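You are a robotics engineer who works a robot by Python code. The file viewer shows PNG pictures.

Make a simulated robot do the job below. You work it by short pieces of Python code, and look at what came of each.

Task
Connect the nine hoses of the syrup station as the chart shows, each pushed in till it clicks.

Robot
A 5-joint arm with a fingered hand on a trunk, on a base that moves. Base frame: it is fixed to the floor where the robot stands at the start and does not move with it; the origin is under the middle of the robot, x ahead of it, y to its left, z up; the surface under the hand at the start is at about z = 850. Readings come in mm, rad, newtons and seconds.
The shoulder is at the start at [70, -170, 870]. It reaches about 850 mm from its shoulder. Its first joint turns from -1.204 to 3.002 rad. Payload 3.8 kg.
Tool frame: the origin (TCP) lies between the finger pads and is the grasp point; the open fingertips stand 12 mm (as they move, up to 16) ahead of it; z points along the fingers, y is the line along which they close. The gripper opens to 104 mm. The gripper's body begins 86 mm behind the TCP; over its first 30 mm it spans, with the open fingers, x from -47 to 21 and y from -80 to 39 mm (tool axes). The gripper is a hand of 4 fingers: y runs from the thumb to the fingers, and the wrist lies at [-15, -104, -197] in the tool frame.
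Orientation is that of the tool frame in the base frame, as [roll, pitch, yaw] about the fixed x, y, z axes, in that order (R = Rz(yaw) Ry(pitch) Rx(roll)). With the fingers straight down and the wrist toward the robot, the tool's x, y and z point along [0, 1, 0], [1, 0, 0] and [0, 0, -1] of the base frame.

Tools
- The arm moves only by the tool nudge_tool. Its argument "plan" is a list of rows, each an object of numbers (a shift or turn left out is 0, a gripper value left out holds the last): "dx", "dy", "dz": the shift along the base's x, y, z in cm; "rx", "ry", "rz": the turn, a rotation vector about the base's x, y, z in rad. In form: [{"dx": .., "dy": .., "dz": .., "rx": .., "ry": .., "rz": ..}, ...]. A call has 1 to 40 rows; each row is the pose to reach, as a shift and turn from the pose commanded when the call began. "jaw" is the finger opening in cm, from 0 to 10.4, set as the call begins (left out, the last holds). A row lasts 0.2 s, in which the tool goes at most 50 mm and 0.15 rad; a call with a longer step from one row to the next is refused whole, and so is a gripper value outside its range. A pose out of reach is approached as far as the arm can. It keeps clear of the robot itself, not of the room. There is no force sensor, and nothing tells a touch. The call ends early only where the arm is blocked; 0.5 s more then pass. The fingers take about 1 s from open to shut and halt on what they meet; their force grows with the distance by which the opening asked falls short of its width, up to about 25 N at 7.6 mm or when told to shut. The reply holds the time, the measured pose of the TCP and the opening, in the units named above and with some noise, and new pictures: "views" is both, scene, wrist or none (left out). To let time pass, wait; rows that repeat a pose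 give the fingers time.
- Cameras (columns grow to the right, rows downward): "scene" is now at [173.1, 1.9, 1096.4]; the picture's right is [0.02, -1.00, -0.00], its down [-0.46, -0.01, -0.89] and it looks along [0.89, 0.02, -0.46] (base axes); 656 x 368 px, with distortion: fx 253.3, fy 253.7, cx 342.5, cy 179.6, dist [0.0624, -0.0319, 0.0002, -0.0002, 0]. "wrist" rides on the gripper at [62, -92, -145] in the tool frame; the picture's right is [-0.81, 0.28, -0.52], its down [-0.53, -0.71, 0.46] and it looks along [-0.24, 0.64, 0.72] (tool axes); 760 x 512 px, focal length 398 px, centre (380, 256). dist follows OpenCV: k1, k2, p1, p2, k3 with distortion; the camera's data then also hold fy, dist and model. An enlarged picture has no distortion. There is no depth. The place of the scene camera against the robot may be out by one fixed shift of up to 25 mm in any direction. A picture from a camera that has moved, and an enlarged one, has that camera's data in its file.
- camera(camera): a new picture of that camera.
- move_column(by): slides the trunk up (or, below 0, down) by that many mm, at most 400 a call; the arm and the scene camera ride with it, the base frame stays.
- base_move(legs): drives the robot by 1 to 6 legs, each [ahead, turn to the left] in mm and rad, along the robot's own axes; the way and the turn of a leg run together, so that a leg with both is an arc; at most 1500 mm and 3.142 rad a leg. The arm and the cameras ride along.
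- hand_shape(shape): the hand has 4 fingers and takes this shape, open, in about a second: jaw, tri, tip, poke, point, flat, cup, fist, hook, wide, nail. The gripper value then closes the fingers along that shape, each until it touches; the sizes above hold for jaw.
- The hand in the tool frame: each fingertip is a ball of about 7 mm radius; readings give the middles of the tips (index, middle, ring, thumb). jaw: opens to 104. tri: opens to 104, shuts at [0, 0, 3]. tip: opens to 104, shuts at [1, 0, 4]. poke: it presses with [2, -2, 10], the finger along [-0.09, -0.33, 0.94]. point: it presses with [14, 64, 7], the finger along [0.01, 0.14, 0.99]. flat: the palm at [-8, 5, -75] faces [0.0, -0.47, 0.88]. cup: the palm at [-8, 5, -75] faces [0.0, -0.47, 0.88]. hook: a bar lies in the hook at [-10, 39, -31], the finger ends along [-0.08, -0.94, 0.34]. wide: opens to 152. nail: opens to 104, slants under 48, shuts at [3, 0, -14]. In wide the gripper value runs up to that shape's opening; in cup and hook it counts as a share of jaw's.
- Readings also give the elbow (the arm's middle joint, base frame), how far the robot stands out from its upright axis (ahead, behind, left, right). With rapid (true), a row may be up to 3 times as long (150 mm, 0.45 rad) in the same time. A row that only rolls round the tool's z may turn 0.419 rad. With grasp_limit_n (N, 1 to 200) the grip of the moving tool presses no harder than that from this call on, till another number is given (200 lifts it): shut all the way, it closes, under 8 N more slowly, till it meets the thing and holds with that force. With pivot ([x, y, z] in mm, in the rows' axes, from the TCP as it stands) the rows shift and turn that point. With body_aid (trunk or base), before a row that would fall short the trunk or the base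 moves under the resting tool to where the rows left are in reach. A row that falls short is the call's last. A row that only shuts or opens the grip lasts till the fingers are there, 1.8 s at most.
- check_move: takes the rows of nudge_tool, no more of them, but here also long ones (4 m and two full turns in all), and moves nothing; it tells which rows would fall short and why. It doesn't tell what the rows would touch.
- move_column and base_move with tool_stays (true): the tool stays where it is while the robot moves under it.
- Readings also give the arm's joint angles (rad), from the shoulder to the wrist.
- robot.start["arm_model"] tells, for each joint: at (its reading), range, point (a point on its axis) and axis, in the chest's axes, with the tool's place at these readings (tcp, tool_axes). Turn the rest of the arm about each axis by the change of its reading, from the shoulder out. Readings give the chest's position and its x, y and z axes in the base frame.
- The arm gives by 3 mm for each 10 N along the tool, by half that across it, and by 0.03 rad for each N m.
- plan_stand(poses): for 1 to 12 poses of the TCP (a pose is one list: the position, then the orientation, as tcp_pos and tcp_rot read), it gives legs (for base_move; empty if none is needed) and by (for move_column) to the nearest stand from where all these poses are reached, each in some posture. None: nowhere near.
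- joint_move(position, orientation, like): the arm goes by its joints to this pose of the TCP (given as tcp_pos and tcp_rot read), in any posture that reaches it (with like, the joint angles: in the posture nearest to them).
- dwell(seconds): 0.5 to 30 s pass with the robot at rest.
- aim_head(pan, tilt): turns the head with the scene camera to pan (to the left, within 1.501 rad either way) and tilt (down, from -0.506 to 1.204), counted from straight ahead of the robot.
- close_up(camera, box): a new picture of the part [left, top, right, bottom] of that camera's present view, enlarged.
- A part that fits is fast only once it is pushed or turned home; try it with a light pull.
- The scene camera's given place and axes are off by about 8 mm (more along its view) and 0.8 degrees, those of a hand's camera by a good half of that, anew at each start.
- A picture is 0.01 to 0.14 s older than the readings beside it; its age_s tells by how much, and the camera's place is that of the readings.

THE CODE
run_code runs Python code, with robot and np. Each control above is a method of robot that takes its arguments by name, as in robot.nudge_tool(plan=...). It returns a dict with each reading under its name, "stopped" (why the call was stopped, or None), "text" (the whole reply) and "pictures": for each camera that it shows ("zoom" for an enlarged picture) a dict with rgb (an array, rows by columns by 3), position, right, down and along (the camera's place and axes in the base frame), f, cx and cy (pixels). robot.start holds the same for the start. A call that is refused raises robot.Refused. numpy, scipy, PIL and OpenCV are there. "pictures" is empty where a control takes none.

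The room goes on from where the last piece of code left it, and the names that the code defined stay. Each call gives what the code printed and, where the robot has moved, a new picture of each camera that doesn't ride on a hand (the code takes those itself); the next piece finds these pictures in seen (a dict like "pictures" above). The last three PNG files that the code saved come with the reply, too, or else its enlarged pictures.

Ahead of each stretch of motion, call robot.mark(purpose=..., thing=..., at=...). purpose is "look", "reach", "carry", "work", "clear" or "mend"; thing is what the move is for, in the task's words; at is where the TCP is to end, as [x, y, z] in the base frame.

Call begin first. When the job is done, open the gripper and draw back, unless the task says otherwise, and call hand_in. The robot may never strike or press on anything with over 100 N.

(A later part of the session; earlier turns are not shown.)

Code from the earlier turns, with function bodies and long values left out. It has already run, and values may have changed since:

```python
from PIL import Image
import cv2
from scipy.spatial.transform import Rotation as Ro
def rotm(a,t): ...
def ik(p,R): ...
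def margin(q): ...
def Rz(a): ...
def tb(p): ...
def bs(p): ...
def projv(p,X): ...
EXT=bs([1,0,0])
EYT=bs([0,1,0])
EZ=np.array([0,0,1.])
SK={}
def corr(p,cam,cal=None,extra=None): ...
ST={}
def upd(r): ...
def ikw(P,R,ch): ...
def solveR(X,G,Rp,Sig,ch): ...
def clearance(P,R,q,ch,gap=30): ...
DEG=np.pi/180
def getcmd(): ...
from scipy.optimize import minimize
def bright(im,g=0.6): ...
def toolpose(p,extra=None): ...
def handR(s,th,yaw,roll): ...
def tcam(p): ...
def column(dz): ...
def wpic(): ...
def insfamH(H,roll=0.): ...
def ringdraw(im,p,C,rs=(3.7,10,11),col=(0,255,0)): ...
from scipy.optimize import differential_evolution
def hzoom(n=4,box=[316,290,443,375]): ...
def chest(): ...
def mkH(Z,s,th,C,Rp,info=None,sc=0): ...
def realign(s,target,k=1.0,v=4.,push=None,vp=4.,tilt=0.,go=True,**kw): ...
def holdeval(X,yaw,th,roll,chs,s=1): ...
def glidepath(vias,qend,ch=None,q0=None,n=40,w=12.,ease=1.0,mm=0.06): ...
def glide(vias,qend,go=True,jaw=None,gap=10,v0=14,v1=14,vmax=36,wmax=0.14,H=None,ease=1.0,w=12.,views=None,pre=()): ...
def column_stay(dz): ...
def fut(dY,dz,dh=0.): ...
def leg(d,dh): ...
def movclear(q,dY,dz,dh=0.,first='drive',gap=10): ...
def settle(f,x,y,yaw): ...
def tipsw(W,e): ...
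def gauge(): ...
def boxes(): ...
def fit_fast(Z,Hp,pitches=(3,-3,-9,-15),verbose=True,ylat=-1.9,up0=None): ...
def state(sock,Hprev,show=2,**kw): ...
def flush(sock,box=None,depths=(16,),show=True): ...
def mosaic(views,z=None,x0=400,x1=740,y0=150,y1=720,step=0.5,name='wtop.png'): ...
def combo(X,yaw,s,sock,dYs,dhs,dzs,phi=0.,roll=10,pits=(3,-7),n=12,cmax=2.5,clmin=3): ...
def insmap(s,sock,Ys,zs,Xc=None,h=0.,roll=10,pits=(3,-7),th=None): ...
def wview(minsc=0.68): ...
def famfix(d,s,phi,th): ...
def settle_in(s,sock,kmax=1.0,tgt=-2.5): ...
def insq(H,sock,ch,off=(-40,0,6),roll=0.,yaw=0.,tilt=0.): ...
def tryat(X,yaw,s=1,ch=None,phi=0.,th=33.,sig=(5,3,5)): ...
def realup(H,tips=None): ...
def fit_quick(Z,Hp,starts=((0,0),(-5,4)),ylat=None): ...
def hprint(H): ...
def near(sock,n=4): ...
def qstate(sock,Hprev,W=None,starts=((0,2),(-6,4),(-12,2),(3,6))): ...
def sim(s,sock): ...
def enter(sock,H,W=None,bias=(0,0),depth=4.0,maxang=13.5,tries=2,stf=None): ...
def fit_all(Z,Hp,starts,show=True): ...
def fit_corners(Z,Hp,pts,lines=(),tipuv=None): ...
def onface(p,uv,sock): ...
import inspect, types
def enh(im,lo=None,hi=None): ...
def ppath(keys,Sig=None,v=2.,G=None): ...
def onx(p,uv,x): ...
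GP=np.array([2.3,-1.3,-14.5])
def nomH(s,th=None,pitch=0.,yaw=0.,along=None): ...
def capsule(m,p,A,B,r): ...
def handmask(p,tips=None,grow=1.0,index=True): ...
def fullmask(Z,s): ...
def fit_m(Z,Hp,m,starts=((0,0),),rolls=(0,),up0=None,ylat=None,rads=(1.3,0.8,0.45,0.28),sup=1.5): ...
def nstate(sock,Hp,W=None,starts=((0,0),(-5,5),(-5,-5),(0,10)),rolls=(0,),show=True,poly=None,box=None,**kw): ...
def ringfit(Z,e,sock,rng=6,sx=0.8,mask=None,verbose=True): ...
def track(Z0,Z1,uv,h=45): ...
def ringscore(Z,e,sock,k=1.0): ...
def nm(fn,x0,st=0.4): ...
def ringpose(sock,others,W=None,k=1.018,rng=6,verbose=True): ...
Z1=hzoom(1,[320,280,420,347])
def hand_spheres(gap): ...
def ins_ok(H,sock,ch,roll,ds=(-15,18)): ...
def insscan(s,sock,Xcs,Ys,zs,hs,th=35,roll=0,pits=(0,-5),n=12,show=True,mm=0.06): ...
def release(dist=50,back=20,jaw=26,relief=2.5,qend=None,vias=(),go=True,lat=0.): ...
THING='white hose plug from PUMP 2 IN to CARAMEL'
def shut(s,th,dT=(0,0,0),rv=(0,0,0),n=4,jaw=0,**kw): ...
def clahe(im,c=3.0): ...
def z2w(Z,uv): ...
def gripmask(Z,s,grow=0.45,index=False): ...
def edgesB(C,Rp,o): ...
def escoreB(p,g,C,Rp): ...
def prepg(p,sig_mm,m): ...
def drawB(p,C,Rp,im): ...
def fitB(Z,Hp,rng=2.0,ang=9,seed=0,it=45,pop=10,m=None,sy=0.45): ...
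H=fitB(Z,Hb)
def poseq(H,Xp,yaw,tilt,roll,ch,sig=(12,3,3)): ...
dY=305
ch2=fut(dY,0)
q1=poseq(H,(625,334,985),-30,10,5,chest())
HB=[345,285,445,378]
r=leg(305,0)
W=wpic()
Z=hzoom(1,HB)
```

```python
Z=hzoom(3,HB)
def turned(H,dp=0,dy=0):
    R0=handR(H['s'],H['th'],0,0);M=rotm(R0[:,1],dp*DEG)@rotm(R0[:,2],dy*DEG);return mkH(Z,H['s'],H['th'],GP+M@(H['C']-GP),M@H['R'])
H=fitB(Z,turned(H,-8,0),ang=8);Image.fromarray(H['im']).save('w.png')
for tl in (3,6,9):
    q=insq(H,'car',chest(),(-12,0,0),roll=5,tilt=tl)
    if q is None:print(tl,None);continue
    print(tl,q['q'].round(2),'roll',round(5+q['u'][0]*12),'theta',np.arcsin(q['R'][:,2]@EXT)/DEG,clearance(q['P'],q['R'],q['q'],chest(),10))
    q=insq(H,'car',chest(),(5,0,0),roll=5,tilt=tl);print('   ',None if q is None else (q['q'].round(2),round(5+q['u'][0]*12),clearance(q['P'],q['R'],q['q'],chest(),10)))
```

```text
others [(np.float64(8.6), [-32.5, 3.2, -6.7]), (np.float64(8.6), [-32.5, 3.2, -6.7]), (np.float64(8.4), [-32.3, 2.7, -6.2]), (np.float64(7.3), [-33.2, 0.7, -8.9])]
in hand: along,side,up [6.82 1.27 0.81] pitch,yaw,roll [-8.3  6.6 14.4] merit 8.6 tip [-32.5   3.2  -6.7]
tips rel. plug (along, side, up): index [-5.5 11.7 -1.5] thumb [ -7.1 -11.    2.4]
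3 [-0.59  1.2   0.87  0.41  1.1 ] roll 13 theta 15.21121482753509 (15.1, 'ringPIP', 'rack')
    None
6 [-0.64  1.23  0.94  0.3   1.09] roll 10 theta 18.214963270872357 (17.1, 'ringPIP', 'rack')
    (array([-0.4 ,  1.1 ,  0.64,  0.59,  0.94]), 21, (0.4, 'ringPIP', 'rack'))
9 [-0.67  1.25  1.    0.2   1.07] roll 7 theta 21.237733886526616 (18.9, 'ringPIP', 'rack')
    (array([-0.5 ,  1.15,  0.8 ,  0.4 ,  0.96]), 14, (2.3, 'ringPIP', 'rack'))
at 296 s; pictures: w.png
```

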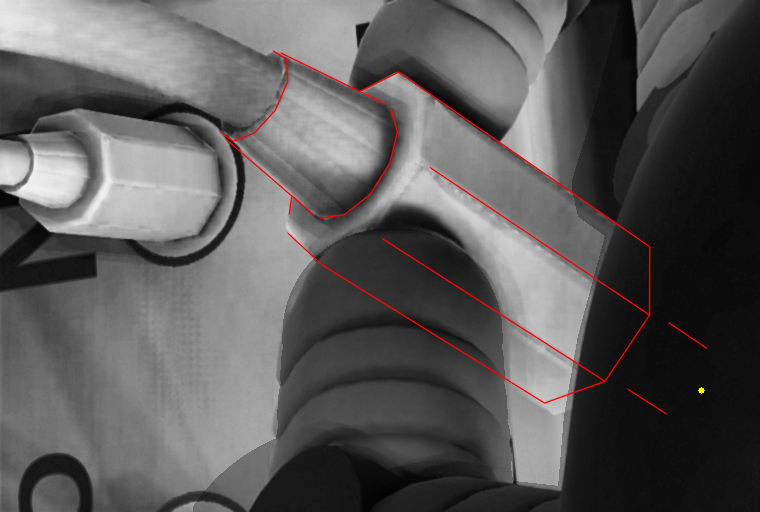

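```python
def prepg(p,sig_mm,m):
    sg=max(sig_mm*p['f']/160,0.8);L=np.log(p['rgb'].astype(np.float32)+12);Y=L.mean(2,keepdims=True)
    im=cv2.GaussianBlur(np.dstack([Y[...,0],(L[...,0]-L[...,2])*0.6,(L[...,1]-Y[...,0])*1.0]),(0,0),sg)
    return [cv2.Sobel(im,cv2.CV_32F,a,1-a,ksize=1)*np.float32(0.5*sg)*m[...,None] for a in (1,0)]
def escoreB(p,g,C,Rp):
    segs=edgesB(C,Rp,p['position']);A=np.array([s[0] for s in segs]);B=np.array([s[1] for s in segs]);w=np.array([s[2] for s in segs])
    l3=np.linalg.norm(B-A,axis=1);w=w*np.minimum(l3,6+0.4*l3);ts=(np.arange(20)+0.5)/20
    uv=projv(p,A[:,None]+(B-A)[:,None]*ts[None,:,None]).astype(np.float32);d=uv[:,-1]-uv[:,0];n=np.stack([d[:,1],-d[:,0]],1)/(np.linalg.norm(d,axis=1)[:,None]+1e-9)
    G=[cv2.remap(x,uv[...,0],uv[...,1],cv2.INTER_LINEAR) for x in g];nx,ny=n[:,None,:1],n[:,None,1:]
    gn=np.sqrt(((G[0]*nx+G[1]*ny)**2).sum(-1));gt=np.sqrt(((G[0]*ny-G[1]*nx)**2).sum(-1))
    return ((np.log1p(gn/0.01)-0.9*np.log1p(gt/0.01)).mean(1)*w).sum()/150
Z=hzoom(4,HB)
H=fitB(Z,turned(H,-2,-3),ang=6,rng=1.2);im=drawB(tcam(Z),H['C'],H['R'],enh(Z['rgb']));Image.fromarray(np.hstack([im,enh(Z['rgb'])])).save('w.png')
```

```text
others [(np.float64(8.3), [-32.5, 3.3, -6.4]), (np.float64(7.9), [-32.3, 2.6, -6.4]), (np.float64(7.9), [-32.3, 2.6, -6.3]), (np.float64(7.7), [-33.1, 2.0, -8.2])]
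in hand: along,side,up [6.94 1.38 0.68] pitch,yaw,roll [-8.   6.6 14.3] merit 8.3 tip [-32.5   3.4  -6.4]
tips rel. plug (along, side, up): index [-5.6 11.6 -1.4] thumb [ -7.2 -11.1   2.6]
at 296 s; pictures: w.png
```

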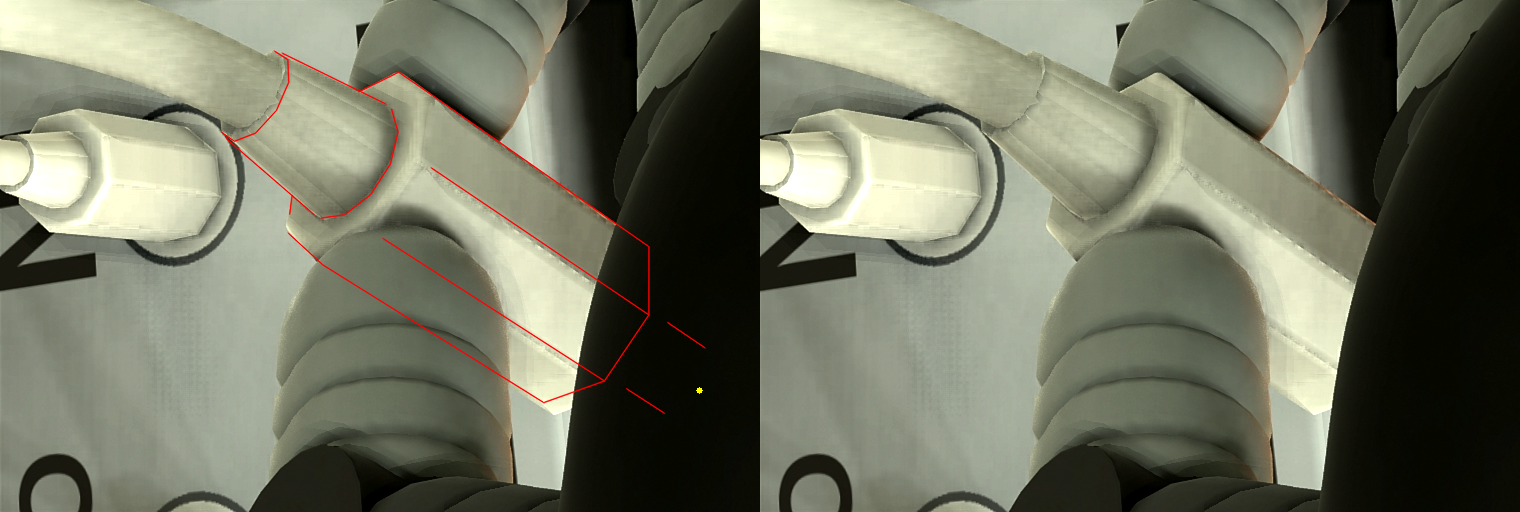

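```python
def fitB(Z,Hp,rng=2.0,ang=9,seed=0,it=45,pop=10,m=None,sy=0.45,front=(),lines=()):
    p=tcam(Z);m=gripmask(Z,-1) if m is None else m;t=np.array(Z.get('tips',ST['tips']))[[0,3]];y0=0.5*((t[0,1]+t[1,1])/2-0.2)+0.5*-1.8
    P0=Hp['C']-11*Hp['R'][:,0];vd=P0-p['position'];vd/=np.linalg.norm(vd);e1=np.cross(vd,Hp['R'][:,0]);e1/=np.linalg.norm(e1);Bm=np.array([e1,np.cross(vd,e1),vd]).T
    e2=np.cross(Hp['R'][:,0],e1);an=np.pi/8+np.arange(8)*np.pi/4
    def f(y):
        R=Ro.from_rotvec((e1*y[3]+e2*y[4])/15).as_matrix()@Hp['R']@rotm(np.array([1.,0,0]),y[5]/8);return P0+Bm@y[:3]+11*R[:,0],R
    def cost(y,g):
        C,R=f(y);Xp=C+R[:,0]*((GP-C)@R[:,0]);c=-escoreB(p,g,C,R)+0.01*((Xp[1]-y0)/sy)**2
        if len(front):
            V=8*(np.outer(np.cos(an),R[:,1])+np.outer(np.sin(an),R[:,2]));V=V[V@(p['position']-C)>-3*np.linalg.norm(p['position']-C)];uv=projv(p,C+13*R[:,0]+V)
            for a in front:c+=0.02*np.min(((uv-a)**2).sum(1))/4
        return c
    a_=ang*DEG*15;bd=[(-rng,rng),(-rng,rng),(-3,3),(-a_,a_),(-a_,a_),(-3.2,3.2)]
    g=prepg(p,0.2,m);de=differential_evolution(cost,bd,args=(g,),popsize=pop,maxiter=it,tol=0.002,seed=seed,polish=False,strategy='rand1bin',mutation=(0.3,0.7),recombination=0.8,x0=np.zeros(6))
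    def nm_(x,st,g):
        r=minimize(cost,x,args=(g,),method='Nelder-Mead',options=dict(initial_simplex=np.vstack([x,x+np.eye(6)*st]),xatol=0.01,fatol=1e-4,maxfev=450));return r.fun,r.x
    c=[nm_(x,0.3,g) for x in [de.population[i] for i in np.argsort(de.population_energies)[:3]]+[np.zeros(6)]];g=prepg(p,0.1,m)
    c=sorted([nm_(x[1],0.15,g) for x in c],key=lambda t:t[0]);sc,y=nm_(c[0][1],0.15,g);C,Rp=f(y);H=mkH(Z,-1,Hp['th'],C,Rp,None,-sc*10)
    print('others',[(round(float(-a*10),1),(f(b)[0]+29*f(b)[1][:,0]).round(1).tolist()) for a,b in c]);hprint(H);realup(H)
    H['im']=drawB(p,C,Rp,enh(Z['rgb']));return H
H=fitB(Z,turned(H,-3,-3),ang=6,rng=1.2,front=[(555,414)]);Image.fromarray(H['im']).save('w.png')
```

```text
others [(7.2, [-33.0, 0.9, -9.4]), (7.1, [-33.2, 1.2, -8.1]), (7.1, [-33.4, 1.2, -8.0]), (7.0, [-33.2, 1.1, -8.2])]
in hand: along,side,up [6.53 0.52 1.63] pitch,yaw,roll [-12.    3.4  13.6] merit 7.2 tip [-33.    0.9  -9.4]
tips rel. plug (along, side, up): index [-6.1 12.1 -1.9] thumb [ -6.2 -10.7   1.9]
at 296 s; pictures: w.png
```

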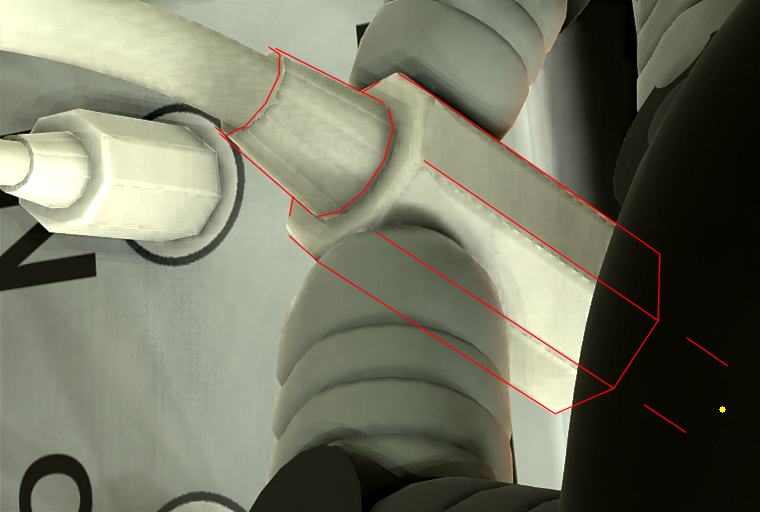

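```python
def hand_spheres(gap):
    h=min(gap,48)/2;k=np.clip((gap-10)/12,0,1)
    return np.array([[2,h+18.3,-23,8],[4,36+h*0.35,-47,9],[6,27,-85,12],[2.3,-h-33.5,-26.5,10.5],[2.3,-h-20,-21,8.5],[0,-h*0.6-44,-58,13],[0,-55,-95,22],[-8.5,-4+6.3*k,-42+9*k,8.5],[-9.5,21+7.5*k,-34.5,9],[-25.5,-6+6*k,-49+8.5*k,8.5],[-26,19+7*k,-41.5,9],[-13,0,-105,35],[-13,-45,-125,35],[-15,-75,-160,42],[-15,-104,-197,45],[62,-92,-145,16]],float)
H=turned(H,1.3,0.3);print(H['tip'])
qe=insq(H,'car',chest(),(-14,1,1),roll=5,tilt=9,yaw=0)
robot.mark(purpose='carry',thing=THING,at=[float(v) for v in qe['P']])
r=glide([],qe['q'],H=H,v0=10,v1=8,vmax=18,wmax=0.1,views='wrist');gauge()
W=r['pictures']['wrist'];Z=hzoom(3,HB);p0=corr(W,'wrist')
im=bright(W['rgb'])
for n in ('car','van','P1I','P1O','P2I','P2O'):ringdraw(im,p0,SK[n],rs=(11,))
Image.fromarray(np.hstack([im,drawB(tcam(Z),H['C'],H['R'],enh(Z['rgb']))])).save('w.png')
```

```text
[-32.874   1.107  -8.577]
rows 8 min clear (20.5, 'ringPIP', 'rack') min margin 0.41
t 298.4 tcp [687.9 639.2 999.3] err [0.6 0.7 0.9] [-2.  6. -2.] gap 7.7 trunk+0 stopped: None
   push -0 N, side lean -0.1
tips [[2.6, 11.0, -13.0], [1.9, -13.0, -15.9]] gap 7.7
at 302 s; pictures: scene, w.png
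```

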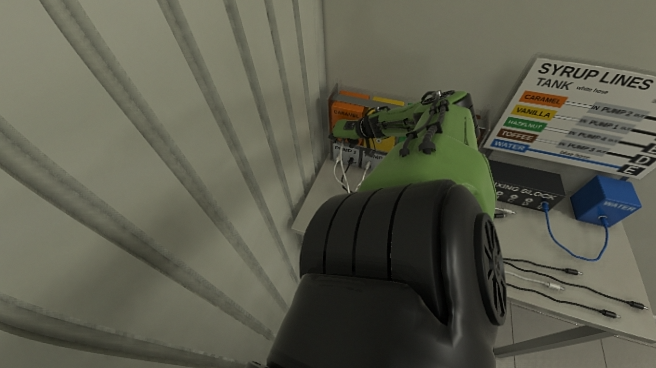

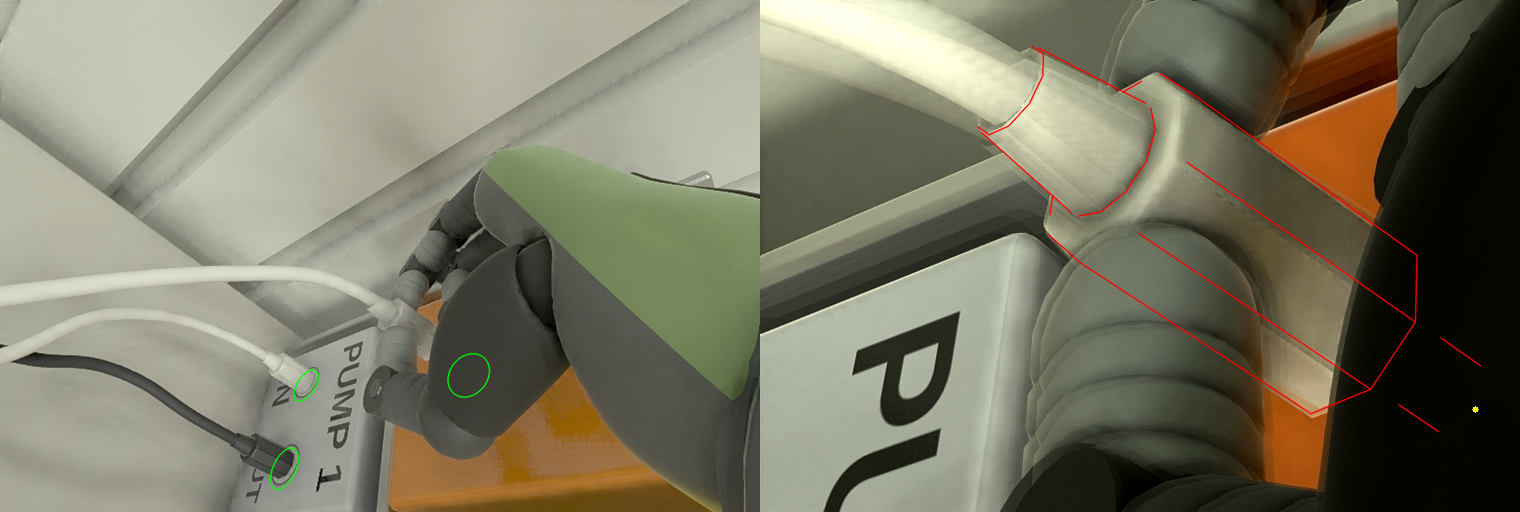

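```python
def ringpose(sock,others,W=None,k=1.018,rng=4,verbose=True,sig=(1.2,2.0,1.5),show=None):
    """camera correction from enlarged pictures of a few socket rings (shift only)"""
    W=W or wpic();p0=corr(W,'wrist');scs=[];hm=handmask(W)
    for n in ([sock] if sock else [])+list(others):
        uv=projv(p0,SK[n])
        if not(15<uv[0]<745 and 15<uv[1]<497) or (SK[n]-p0['position'])@p0['along']<0:continue
        if hm[max(int(uv[1])-14,0):int(uv[1])+15,max(int(uv[0])-10,0):int(uv[0])+11].mean()<0.2:continue
        u0=int(np.clip(uv[0]-63,0,633));v0=int(np.clip(uv[1]-42,0,427));Z=hzoom(1,[u0,v0,u0+127,v0+85]);sc,p=ringscore(Z,np.zeros(6),n,k);scs.append((n,sc,p,Z))
    tot=lambda d:sum(t[1](d) for t in scs)-0.004*((np.array(d)-[0,1.2,0])**2/np.array(sig)**2).sum()
    g=sorted([(tot(np.array([x,y,z])),x,y,z) for x in np.arange(-3,3.1,0.6) for y in np.arange(-rng+1,rng+1.6,0.7) for z in np.arange(-3,3.1,1.0)],reverse=True)
    b=min([nm(tot,t[1:]) for t in g[:5]],key=lambda r_:r_.fun);d=b.x
    if verbose:print('ring offset',d.round(2),{t[0]:round(float(t[1](d)),2) for t in scs})
    if show:Image.fromarray(np.hstack([ringdraw(enh(t[3]['rgb']),t[2],SK[t[0]]+bs(d),rs=(10*k,11*k))[:,130:630] for t in scs[:3]])).save(show)
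    e=np.concatenate([np.zeros(3),-bs(d)]);return W,e,scs
W,e,scs=ringpose(None,['P1I','P1O','P2I','van'],show='z.png')
for t in scs:
    print(t[0],[ (dx,nm(lambda x:t[1]([dx,x[0],x[1]]),-tb(e[3:])[1:]+(dx+tb(e[3:])[0])*tb(SK[t[0]]-t[2]['position'])[1:]/tb(SK[t[0]]-t[2]['position'])[0]).x.round(2).tolist()) for dx in (-1,0,1)])
Z=hzoom(1,HB);H=fitB(Z,H,ang=5,rng=1.2,it=30);Image.fromarray(H['im']).save('w.png')
Pt,Rt=toolpose(W,e);print('tip',tb(Pt+Rt@H['tip']-SK['car']).round(1),'axis',(np.arcsin(tb(Rt@H['e'])[1:])/DEG).round(1),'tool-cmd',tb(Pt-getcmd()[0]).round(1))
```

```text
ring offset [-0.29  0.82  0.42] {'P1I': 0.25, 'P1O': 0.25}
P1I [(-1, [0.4, 1.5]), (0, [1.3, 0.25]), (1, [2.22, -1.0])]
P1O [(-1, [0.47, 1.41]), (0, [0.91, 0.09]), (1, [1.37, -1.19])]
others [(9.1, [-31.7, -0.7, -8.5]), (9.1, [-31.7, -0.7, -8.5]), (9.1, [-32.0, -0.4, -7.8]), (5.9, [-32.0, 1.6, -5.8])]
in hand: along,side,up [ 5.6  -0.33  0.46] pitch,yaw,roll [-11.8   1.8  10. ] merit 9.1 tip [-31.7  -0.7  -8.5]
tips rel. plug (along, side, up): index [-5.2 12.8 -0.9] thumb [ -5.7 -11.2   2.2]
tip [-14.6  -3.    0.8] axis [-2.3  9.6] tool-cmd [ 0.4 -2.3  0.6]
at 310 s; pictures: z.png, w.png
```

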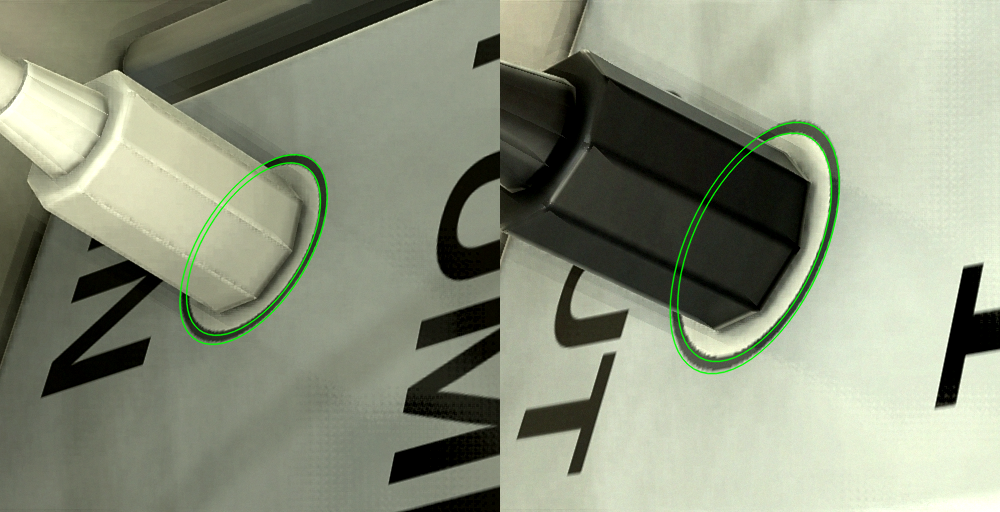

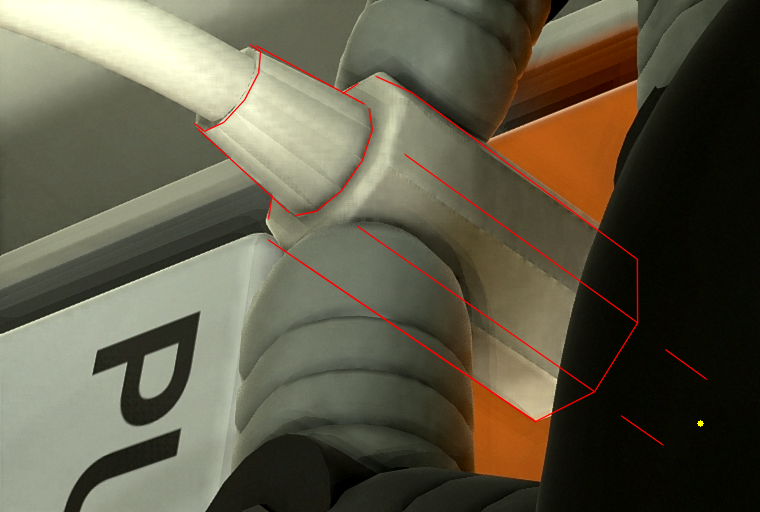

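```python
Zs=[hzoom(1,HB) for i in range(12)]
for z in Zs:print(track(Z,z,(535,415),22)[0],track(Z,z,(385,85),30)[0],track(Z,z,(350,240),40)[0],track(Z,z,(500,100),30)[0])
Image.fromarray(np.hstack([enh(Zs[0]['rgb']),enh(Zs[-1]['rgb'])])).save('w.png')
```

```text
[ 12 -11] [6 3] [14  4] [ 5 -2]
[ 12 -11] [6 3] [14  4] [ 5 -2]
[ 12 -11] [6 3] [14  4] [ 5 -2]
[ 12 -11] [6 3] [14  4] [ 5 -2]
[ 12 -11] [6 3] [14  4] [ 5 -2]
[ 12 -11] [6 3] [14  4] [ 5 -2]
[ 12 -11] [6 3] [14  4] [ 5 -2]
[ 12 -11] [6 3] [14  4] [ 5 -2]
[ 12 -11] [6 3] [14  4] [ 5 -2]
[ 12 -11] [6 3] [14  4] [ 5 -2]
[ 12 -11] [6 3] [14  4] [ 5 -2]
[ 12 -11] [6 3] [14  4] [ 5 -2]
at 314 s; pictures: w.png
```

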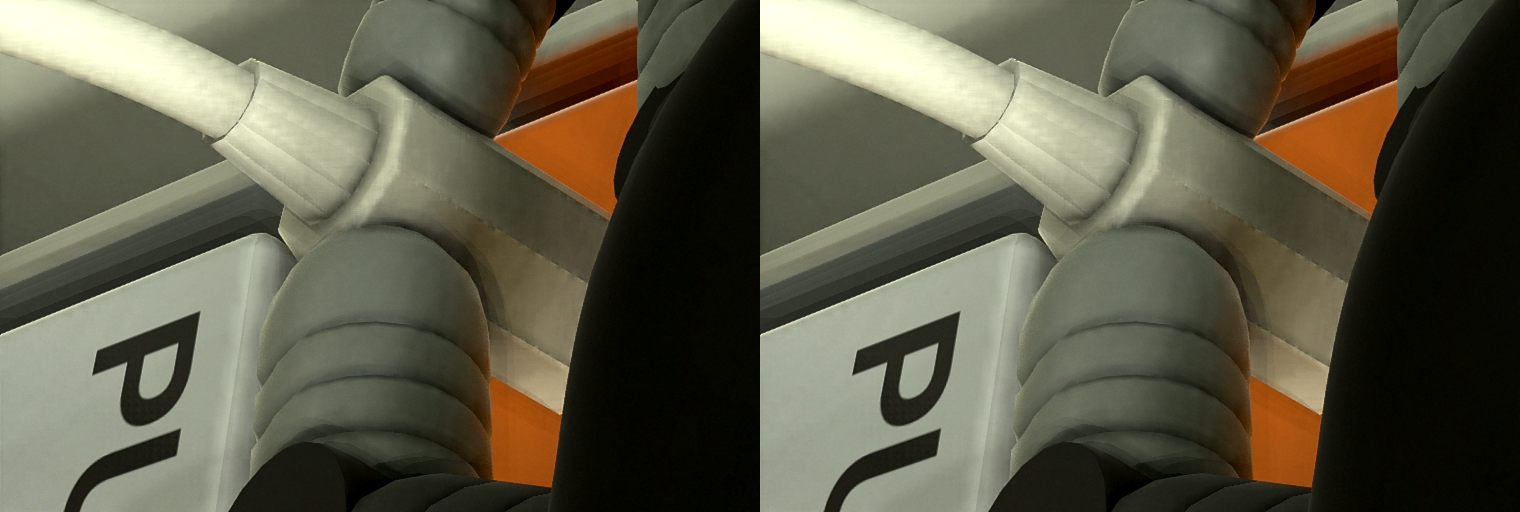

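```python
Z0=Zs[0];Zs=[]
for i in range(6):
    r=robot.dwell(seconds=0.5);upd(r);z=hzoom(1,HB);Zs.append(z)
    print(ST['t'],track(Z0,z,(540,400),22)[0],track(Z0,z,(390,88),30)[0],track(Z0,z,(240,100),40)[0],track(Z0,z,(365,245),40)[0],track(Z0,z,(500,100),30)[0],ST['tips'][[0,3]].tolist(),ST['gap'])
Image.fromarray(enh(np.mean([z['rgb'] for z in Zs],0).astype(np.uint8))).save('w.png')
```

```text
314.1 [-2  0] [1 0] [1 0] [0 0] [1 0] [[3.8, 9.8, -12.8], [3.3, -13.3, -14.7]] 7.7
314.6 [-2  0] [1 0] [1 0] [0 0] [0 0] [[3.8, 9.8, -12.8], [3.3, -13.3, -14.7]] 7.7
315.1 [-2  0] [1 0] [1 0] [0 0] [0 0] [[3.8, 9.8, -12.8], [3.3, -13.3, -14.7]] 7.7
315.6 [-2  0] [1 0] [1 0] [0 0] [0 0] [[3.8, 9.8, -12.8], [3.3, -13.3, -14.7]] 7.7
316.1 [-2  0] [1 0] [1 0] [0 0] [0 0] [[3.8, 9.8, -12.8], [3.3, -13.3, -14.7]] 7.7
316.6 [-2  0] [1 0] [1 0] [0 0] [0 0] [[3.8, 9.8, -12.8], [3.3, -13.3, -14.7]] 7.7
at 317 s; pictures: scene, w.png
```

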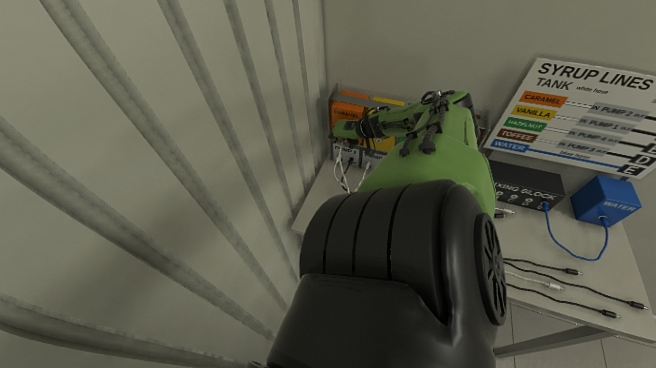

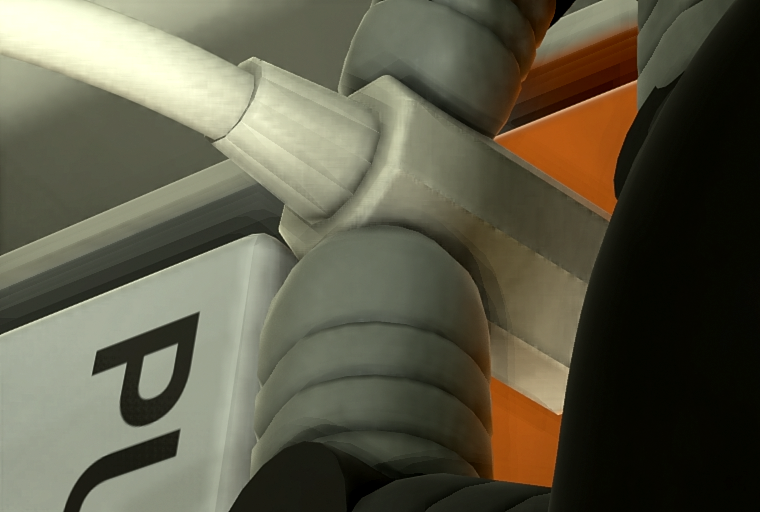

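```python
Z=hzoom(4,HB)
Hs=[fitB(Z,turned(H,-2,1),ang=5,rng=1.2,it=40,front=[(558,413)],seed=sd) for sd in (0,1)];H=max(Hs,key=lambda h:h['sc']);Image.fromarray(H['im']).save('w.png')
W,e,scs=ringpose(None,['P1I','P1O'])
Pt,Rt=toolpose(W,e)
for h in Hs:print('tip',tb(Pt+Rt@h['tip']-SK['car']).round(1),'axis',(np.arcsin(tb(Rt@h['e'])[1:])/DEG).round(1),'tool-cmd',tb(Pt-getcmd()[0]).round(1))
```

```text
others [(8.4, [-32.6, 0.9, -9.6]), (8.4, [-32.7, 0.9, -9.5]), (8.4, [-32.6, 0.9, -9.6]), (6.7, [-32.8, 0.4, -11.3])]
in hand: along,side,up [6.23 0.12 1.14] pitch,yaw,roll [-13.2   4.2   7.8] merit 8.5 tip [-32.6   0.9  -9.6]
tips rel. plug (along, side, up): index [-6.8 11.5 -1.8] thumb [ -8.2 -11.6   0.6]
others [(8.5, [-33.0, 0.6, -9.9]), (8.4, [-32.6, 0.8, -9.7]), (8.3, [-32.5, 0.8, -9.8]), (6.7, [-32.8, 0.4, -11.3])]
in hand: along,side,up [6.77 0.58 0.57] pitch,yaw,roll [-14.7   3.1   8.1] merit 8.6 tip [-33.    0.8  -9.7]
tips rel. plug (along, side, up): index [-7.4 10.9 -0.8] thumb [ -8.4 -12.1   1.4]
ring offset [-0.22  0.8   0.45] {'P1I': 0.25, 'P1O': 0.25}
tip [-14.1  -1.6   2.5] axis [-0.2 11.4] tool-cmd [ 0.4 -2.3  0.7]
tip [-13.8  -1.8   2.7] axis [-1.6 12.7] tool-cmd [ 0.4 -2.3  0.7]
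at 317 s; pictures: w.png
```

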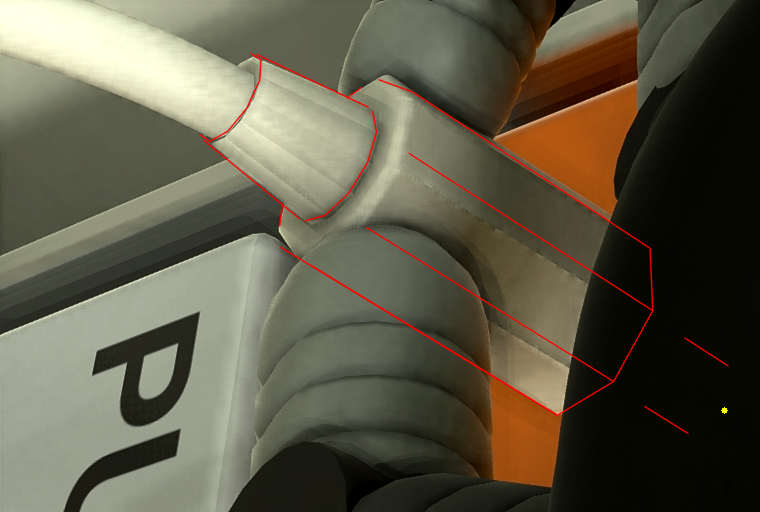

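```python
def fitB(Z,Hp,rng=2.0,ang=9,seed=0,it=45,pop=10,m=None,sy=0.45,front=(),edge=()):
    p=tcam(Z);m=gripmask(Z,-1) if m is None else m;t=np.array(Z.get('tips',ST['tips']))[[0,3]];y0=0.5*((t[0,1]+t[1,1])/2-0.2)+0.5*-1.8
    P0=Hp['C']-11*Hp['R'][:,0];vd=P0-p['position'];vd/=np.linalg.norm(vd);e1=np.cross(vd,Hp['R'][:,0]);e1/=np.linalg.norm(e1);Bm=np.array([e1,np.cross(vd,e1),vd]).T
    e2=np.cross(Hp['R'][:,0],e1);an=np.pi/8+np.arange(8)*np.pi/4;edge=np.array(edge,float).reshape(-1,2)
    def f(y):
        R=Ro.from_rotvec((e1*y[3]+e2*y[4])/15).as_matrix()@Hp['R']@rotm(np.array([1.,0,0]),y[5]/8);return P0+Bm@y[:3]+11*R[:,0],R
    def cost(y,g):
        C,R=f(y);Xp=C+R[:,0]*((GP-C)@R[:,0]);c=-escoreB(p,g,C,R)+0.01*((Xp[1]-y0)/sy)**2
        if len(front) or len(edge):
            V=8*(np.outer(np.cos(an),R[:,1])+np.outer(np.sin(an),R[:,2]));V=V[V@(p['position']-C)>-2.2*np.linalg.norm(p['position']-C)];uv=projv(p,C+13*R[:,0]+V)
            for a in front:c+=0.02*np.min(((uv-a)**2).sum(1))/4
            if len(edge):
                d=uv-projv(p,C-12*R[:,0]+V);n=np.stack([d[:,1],-d[:,0]],1)/np.linalg.norm(d,axis=1)[:,None]
                c+=0.02*((((edge[:,None]-uv[None])*n[None]).sum(2)**2).min(1)).sum()/6
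        return c
    a_=ang*DEG*15;bd=[(-rng,rng),(-rng,rng),(-3,3),(-a_,a_),(-a_,a_),(-3.2,3.2)]
    g=prepg(p,0.2,m);de=differential_evolution(cost,bd,args=(g,),popsize=pop,maxiter=it,tol=0.002,seed=seed,polish=False,strategy='rand1bin',mutation=(0.3,0.7),recombination=0.8,x0=np.zeros(6))
    def nm_(x,st,g):
        r=minimize(cost,x,args=(g,),method='Nelder-Mead',options=dict(initial_simplex=np.vstack([x,x+np.eye(6)*st]),xatol=0.01,fatol=1e-4,maxfev=450));return r.fun,r.x
    c=[nm_(x,0.3,g) for x in [de.population[i] for i in np.argsort(de.population_energies)[:3]]+[np.zeros(6)]];g=prepg(p,0.1,m)
    c=sorted([nm_(x[1],0.15,g) for x in c],key=lambda t:t[0]);sc,y=nm_(c[0][1],0.15,g);C,Rp=f(y);H=mkH(Z,-1,Hp['th'],C,Rp,None,-sc*10)
    print('others',[(round(float(-a*10),1),(f(b)[0]+29*f(b)[1][:,0]).round(1).tolist()) for a,b in c]);hprint(H);realup(H)
    H['im']=drawB(p,C,Rp,enh(Z['rgb']));return H
H=fitB(Z,H,ang=5,rng=1.2,it=40,front=[(558,413)],edge=[(500,139),(608,212),(440,191),(585,280),(495,323),(568,367),(495,378)]);Image.fromarray(H['im']).save('w.png')
print('tip',tb(Pt+Rt@H['tip']-SK['car']).round(1),'axis',(np.arcsin(tb(Rt@H['e'])[1:])/DEG).round(1))
```

```text
others [(6.6, [-32.8, 0.3, -12.2]), (6.6, [-33.0, 0.4, -11.9]), (6.6, [-33.0, 0.4, -11.9]), (6.5, [-32.7, 0.4, -12.0])]
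in hand: along,side,up [5.95 0.01 1.81] pitch,yaw,roll [-16.9   3.2  18.8] merit 6.6 tip [-32.8   0.3 -12.2]
tips rel. plug (along, side, up): index [-7.  11.5 -2. ] thumb [ -7.9 -11.6   0.3]
tip [-14.8  -2.7   4.8] axis [-1.9 14.8]
at 317 s; pictures: w.png
```

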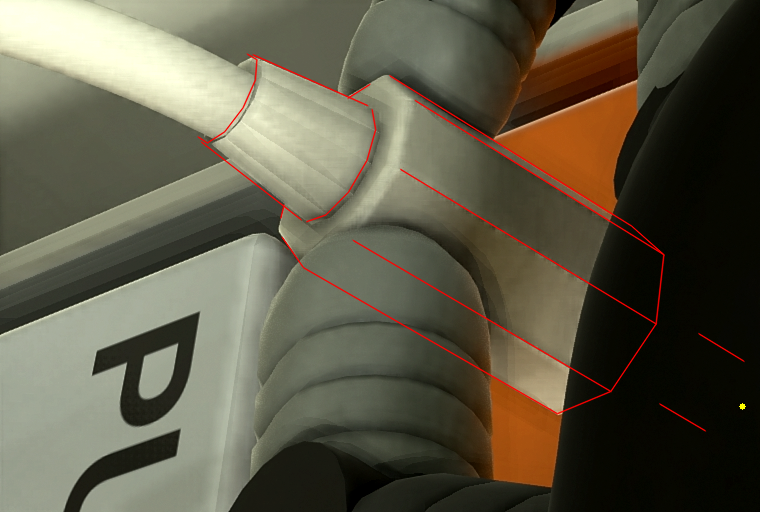

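```python
s=dict(H=H,R=Rt,P=Pt,rel=np.array([-14.6,-2.4,4.3]),W=W,e=e)
realign(s,[-2.5,0,0],k=1,tilt=11,v=5,go=False,push=4)
r=realign(s,[-2.5,0,0],k=1,tilt=11,v=4);gauge()
Z1=hzoom(1,HB);print(track(Z,Z1,(540,400),22),track(Z,Z1,(240,100),40))
Image.fromarray(drawB(tcam(Z1),H['C'],H['R'],enh(Z1['rgb']))).save('w.png')
```

```text
Traceback (most recent call last):
  File "code291", line 2, in <module>
    realign(s,[-2.5,0,0],k=1,tilt=11,v=5,go=False,push=4)
    ~~~~~~~^^^^^^^^^^^^^^^^^^^^^^^^^^^^^^^^^^^^^^^^^^^^^^
  File "code131", line 8, in realign
    path=retime(dense,vmax=v,wmax=0.06,ease=v>5)
  File "code23", line 26, in retime
    ds=[max(np.linalg.norm(b['P']-a['P'])/b.get('v',vmax),np.linalg.norm(Ro.from_matrix(b['R']@a['R'].T).as_rotvec())/wmax,np.abs(b['q']-a['q']).max()/0.16) for a,b in zip(dense,dense[1:])]
                           ~^^^^^
TypeError: 'NoneType' object is not subscriptable
at 317 s; pictures: none, as the robot has not moved
```

```python
def leanscan(H,sock,ch,cases,roll=5):
    out=[]
    for d,tl in cases:
        R,Sig=insfamH(H,roll*DEG);M=rotm(-EYT,tl*DEG);Xp=SK[sock]+EXT*(d-35.5)
        q=solveR(Xp,GP,M@R,M@Sig,ch)
        out.append('none' if q is None else '%3d q3 %.2f m %.2f cl %.0f'%(round(roll+q['u'][0]*12),q['q'][2],margin(q['q']),clearance(q['P'],q['R'],q['q'],ch,9)[0]))
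    return ' | '.join(out)
for dY,dz in ((0,0),(0,-20),(0,-35),(0,-50),(20,0),(20,-20),(-20,-50),(-20,-70)):
    print(dY,dz,leanscan(H,'car',fut(dY,dz),((4,11),(4,13),(9,22),(18,36))))
```

```text
0 0 none | none |  11 q3 0.82 m 0.63 cl 3 |  -3 q3 1.08 m 0.56 cl 2
0 -20 none | none |   2 q3 1.01 m 0.41 cl 2 |  -6 q3 1.17 m 0.42 cl 1
0 -35  13 q3 0.79 m 0.53 cl 1 |   6 q3 0.90 m 0.41 cl 2 | none |  -9 q3 1.22 m 0.24 cl 0
0 -50  -3 q3 0.95 m 0.19 cl -0 | none | none | none
20 0 none | none |   3 q3 0.95 m 0.46 cl 2 |  -7 q3 1.13 m 0.45 cl 1
20 -20  15 q3 0.72 m 0.57 cl 1 |   6 q3 0.87 m 0.43 cl 2 |  -6 q3 1.07 m 0.21 cl 1 | -10 q3 1.21 m 0.28 cl -0
-20 -50  14 q3 0.82 m 0.54 cl 1 |   7 q3 0.92 m 0.42 cl 2 | none | none
-20 -70 none | none | none | none
at 317 s; pictures: none, as the robot has not moved
```

```python
def leanscan(H,sock,ch,cases,roll=5,sig=(10,0.3,2.5)):
    out=[]
    for d,tl in cases:
        R,_=insfamH(H,roll*DEG);M=rotm(-EYT,tl*DEG);Xp=SK[sock]+EXT*(d-35.5);Sig=M@np.array([EXT*sig[0],EYT*sig[1],EZ*sig[2]]).T*DEG
        q=solveR(Xp,GP,M@R,Sig,ch)
        out.append('none' if q is None else 'r%3d y%4.1f q3 %.2f m %.2f cl %2.0f'%(round(roll+q['u'][0]*sig[0]),q['u'][2]*sig[2],q['q'][2],margin(q['q']),clearance(q['P'],q['R'],q['q'],ch,9)[0]))
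    return ' | '.join(out)
for dY,dz in ((0,0),(0,-15),(0,-25),(0,-35),(15,0),(15,-15),(30,0)):
    print(dY,dz,leanscan(H,'car',fut(dY,dz),((4,11),(4,13),(9,22),(18,36))))
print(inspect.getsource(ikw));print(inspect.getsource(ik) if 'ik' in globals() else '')
```

```text
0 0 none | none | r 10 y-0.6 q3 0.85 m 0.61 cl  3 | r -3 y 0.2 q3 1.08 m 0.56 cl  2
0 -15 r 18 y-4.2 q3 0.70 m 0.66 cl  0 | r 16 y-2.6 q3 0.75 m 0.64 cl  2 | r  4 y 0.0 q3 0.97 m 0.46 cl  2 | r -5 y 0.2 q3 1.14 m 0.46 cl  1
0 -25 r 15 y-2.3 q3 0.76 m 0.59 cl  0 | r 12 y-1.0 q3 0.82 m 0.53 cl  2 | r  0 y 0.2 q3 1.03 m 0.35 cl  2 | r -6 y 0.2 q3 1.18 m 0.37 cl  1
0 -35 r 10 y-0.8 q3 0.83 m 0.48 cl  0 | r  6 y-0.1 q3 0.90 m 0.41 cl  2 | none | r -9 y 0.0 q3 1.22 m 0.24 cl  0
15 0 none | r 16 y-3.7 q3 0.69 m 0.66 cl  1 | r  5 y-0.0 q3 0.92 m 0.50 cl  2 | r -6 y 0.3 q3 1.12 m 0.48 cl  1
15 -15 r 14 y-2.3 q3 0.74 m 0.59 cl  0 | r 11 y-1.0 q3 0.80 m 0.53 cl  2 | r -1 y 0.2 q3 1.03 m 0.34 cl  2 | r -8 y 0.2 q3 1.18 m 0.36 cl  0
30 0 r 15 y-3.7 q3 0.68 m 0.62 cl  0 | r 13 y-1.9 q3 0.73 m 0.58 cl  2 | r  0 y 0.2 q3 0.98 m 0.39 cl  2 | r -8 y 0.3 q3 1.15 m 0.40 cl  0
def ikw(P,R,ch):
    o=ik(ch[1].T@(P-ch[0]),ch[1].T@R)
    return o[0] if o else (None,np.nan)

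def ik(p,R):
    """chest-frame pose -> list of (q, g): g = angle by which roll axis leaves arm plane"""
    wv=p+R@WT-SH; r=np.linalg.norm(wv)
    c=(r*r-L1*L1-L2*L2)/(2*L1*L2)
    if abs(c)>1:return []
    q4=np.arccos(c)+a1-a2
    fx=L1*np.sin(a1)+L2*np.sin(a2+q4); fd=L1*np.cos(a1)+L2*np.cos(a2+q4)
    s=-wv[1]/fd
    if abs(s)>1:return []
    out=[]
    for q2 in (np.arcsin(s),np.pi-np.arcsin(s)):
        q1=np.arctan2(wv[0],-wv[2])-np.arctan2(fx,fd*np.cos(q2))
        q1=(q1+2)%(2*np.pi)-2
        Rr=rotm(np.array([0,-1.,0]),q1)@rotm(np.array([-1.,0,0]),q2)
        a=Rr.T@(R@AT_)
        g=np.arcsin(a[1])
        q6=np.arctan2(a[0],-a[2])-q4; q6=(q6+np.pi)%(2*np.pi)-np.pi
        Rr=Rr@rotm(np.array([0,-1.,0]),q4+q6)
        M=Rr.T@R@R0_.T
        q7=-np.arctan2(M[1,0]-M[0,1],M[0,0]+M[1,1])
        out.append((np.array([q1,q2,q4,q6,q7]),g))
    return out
at 317 s; pictures: none, as the robot has not moved
```

```python
o=tb(Pt+Rt@GP-(getcmd()[0]+getcmd()[1]@GP));print('offset',o.round(1))
def tipq(H,sock,rel,tilt,yaw=0.,roll=5.,sig=(10,0.3,2.5),o=(0,0,0),ch=None):
    R,_=insfamH(H,roll*DEG);M=Rz(yaw*DEG)@rotm(-EYT,tilt*DEG);Sig=M@np.array([EXT*sig[0],EYT*sig[1],EZ*sig[2]]).T*DEG;ch=ch or chest()
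    q=solveR(SK[sock]+bs(np.array(rel,float)-o),H['tip'],M@R,Sig,ch)
    if q is None:print('none');return
    e=tb(q['R']@H['e']);print('tip',rel,'roll %.0f tilt %.1f yaw %.1f theta %.0f'%(roll+q['u'][0]*sig[0],np.arcsin(e[2])/DEG,np.arcsin(e[1])/DEG,np.arcsin(q['R'][:,2]@EXT)/DEG),q['q'].round(2),'m %.2f'%margin(q['q']),clearance(q['P'],q['R'],q['q'],ch,9));return q
column(-22)
qe=tipq(H,'car',(-5,0,0),11.5,roll=10,o=o);tipq(H,'car',(4,0,0),11.5,roll=10,o=o)
r=glide([],qe['q'],H=H,v0=7,v1=5,vmax=10,wmax=0.06);gauge()
Z1=hzoom(1,HB);print(track(Z,Z1,(540,400),22),track(Z,Z1,(240,100),40))
Image.fromarray(np.hstack([bright(wpic()['rgb']),drawB(tcam(Z1),H['C'],H['R'],enh(Z1['rgb']))])).save('w.png')
```

```text
offset [ 0.4 -2.2  0.7]
t 317.6 chest z 1435.5 tcp [688.2 638.  977.2] tcp-cmd (array([-1. , -0.3,  1.2]), array([-2., -2.,  3.])) None
tip (-5, 0, 0) roll 15 tilt 11.5 yaw -1.0 theta 15 [-0.56  1.21  0.79  0.54  1.05] m 0.60 (9.3, 'ringPIP', 'rack')
tip (4, 0, 0) roll 20 tilt 11.2 yaw -3.6 theta 16 [-0.45  1.15  0.69  0.62  1.01] m 0.65 (-0.0, 'ringPIP', 'rack')
rows 3 min clear (9.2, 'ringPIP', 'rack') min margin 0.58
t 319.9 tcp [695.7 642.7 997.7] err [-0.1  0.9  2.1] [-1. -1.  2.] gap 7.7 trunk+0 stopped: None
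   push -1 N, side lean -0.0
tips [[3.8, 9.8, -12.8], [3.3, -13.3, -14.7]] gap 7.7
(array([-182,   54]), 0.9035162925720215) (array([4, 1]), 0.7815451622009277)
at 322 s; pictures: scene, w.png
```

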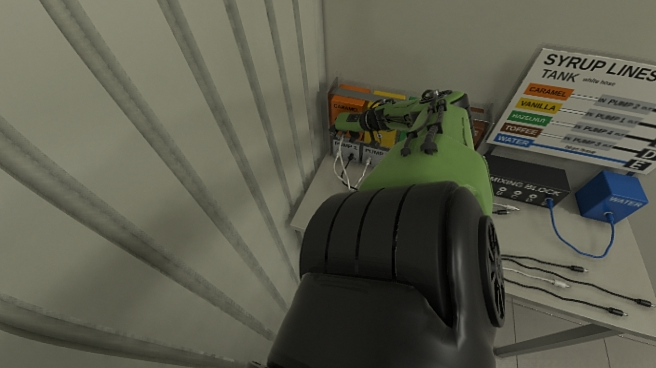

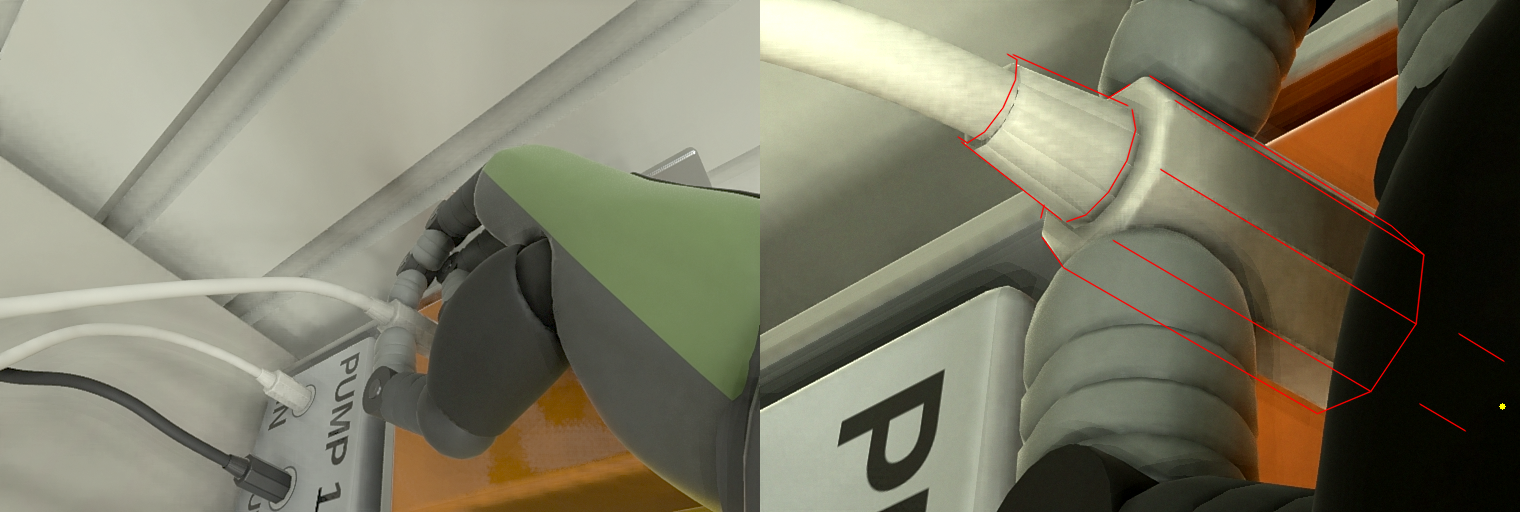

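```python
Z=hzoom(3,HB);print(track(Z1,Z,(240,100),40),track(Z1,Z,(385,90),30))
H1=turned(H,-1.3,0)
H2=fitB(Z,H1,ang=3,rng=0.8,it=30,edge=[(505,137),(612,205),(440,190),(588,278),(497,319),(568,361),(497,374),(560,409)])
Image.fromarray(np.hstack([drawB(tcam(Z),H1['C'],H1['R'],enh(Z['rgb'])),H2['im']])).save('w.png')
W,e,scs=ringpose(None,['P1I','P1O'],show='z.png');Pt,Rt=toolpose(W,e)
for h in (H1,H2):print('tip',tb(Pt+Rt@h['tip']-SK['car']).round(1),'axis',(np.arcsin(tb(Rt@h['e'])[1:])/DEG).round(1),'tool-cmd',tb(Pt-getcmd()[0]).round(1))
```

```text
(array([ 4, 16]), 0.8099121451377869) (array([7, 6]), 0.9817676544189453)
others [(3.3, [-33.4, 0.3, -13.5]), (3.3, [-33.4, 0.3, -13.5]), (3.2, [-33.4, 0.3, -13.6]), (2.1, [-33.1, -1.1, -15.4])]
in hand: along,side,up [ 6.07 -0.32  3.21] pitch,yaw,roll [-17.    4.   19.6] merit 3.3 tip [-33.4   0.3 -13.5]
tips rel. plug (along, side, up): index [-7.4 11.9 -3.3] thumb [ -8.5 -11.2  -0.9]
ring offset [0.69 3.57 0.38] {'P1I': 0.25, 'P1O': 0.23}
tip [-7.3 -0.2  2.3] axis [-1.1 12.7] tool-cmd [-1.9 -2.4  2.2]
tip [-6.9 -0.3  3. ] axis [-0.1 11.8] tool-cmd [-1.9 -2.4  2.2]
at 323 s; pictures: w.png, z.png
```

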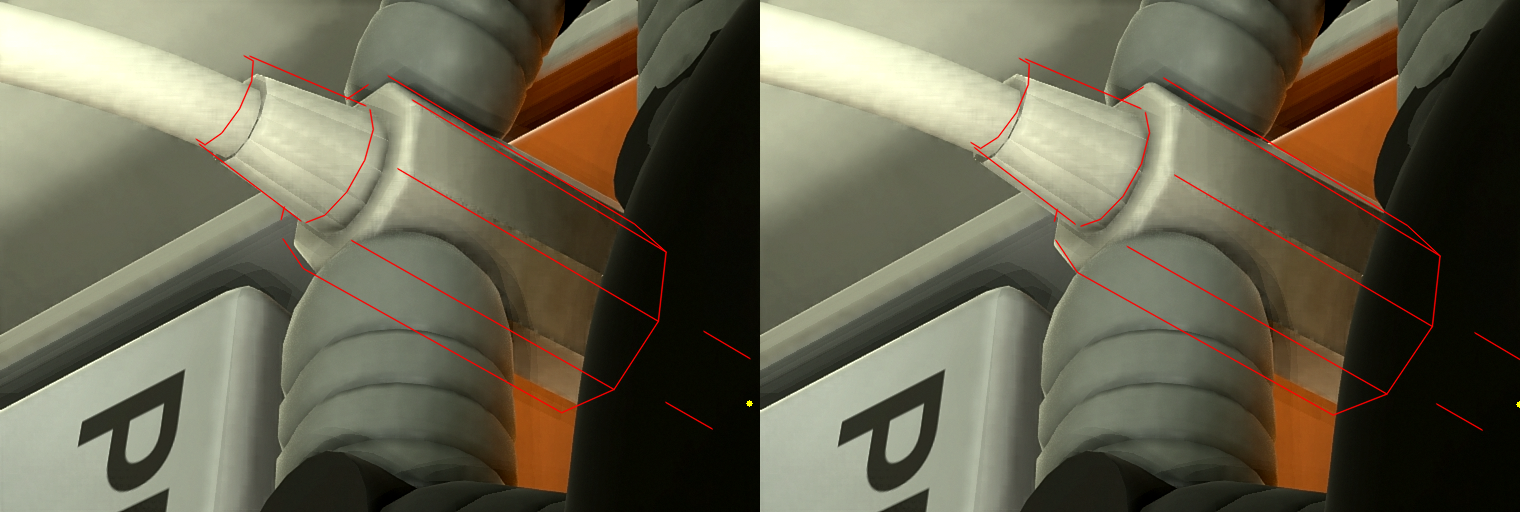

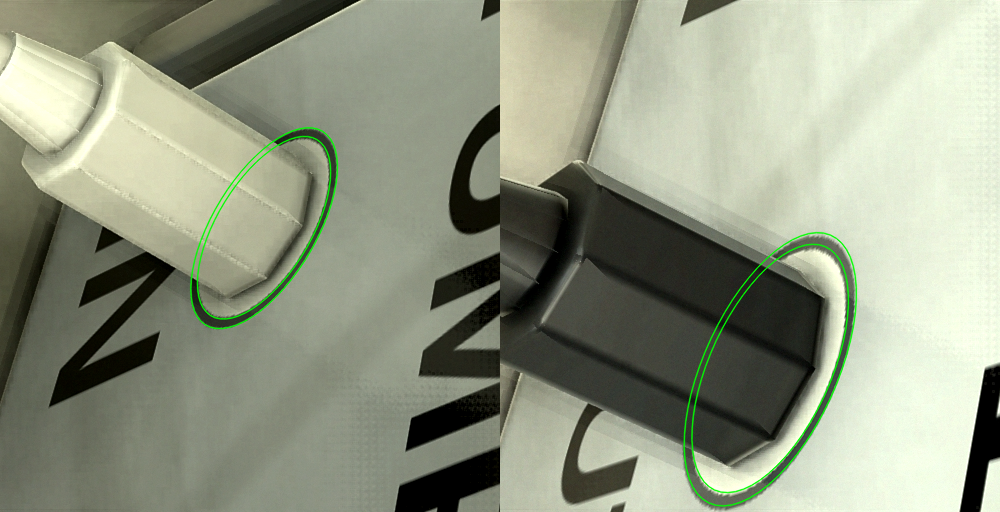

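```python
Z=hzoom(1,HB);Z2=hzoom(2,HB);print(track(Z,Z2,(240,100),40))
Image.fromarray(np.hstack([enh(Z2['rgb']),clahe(Z2['rgb'])])).save('w.png');Z=Z2
```

```text
(array([0, 0]), 0.9988518357276917)
at 323 s; pictures: w.png
```

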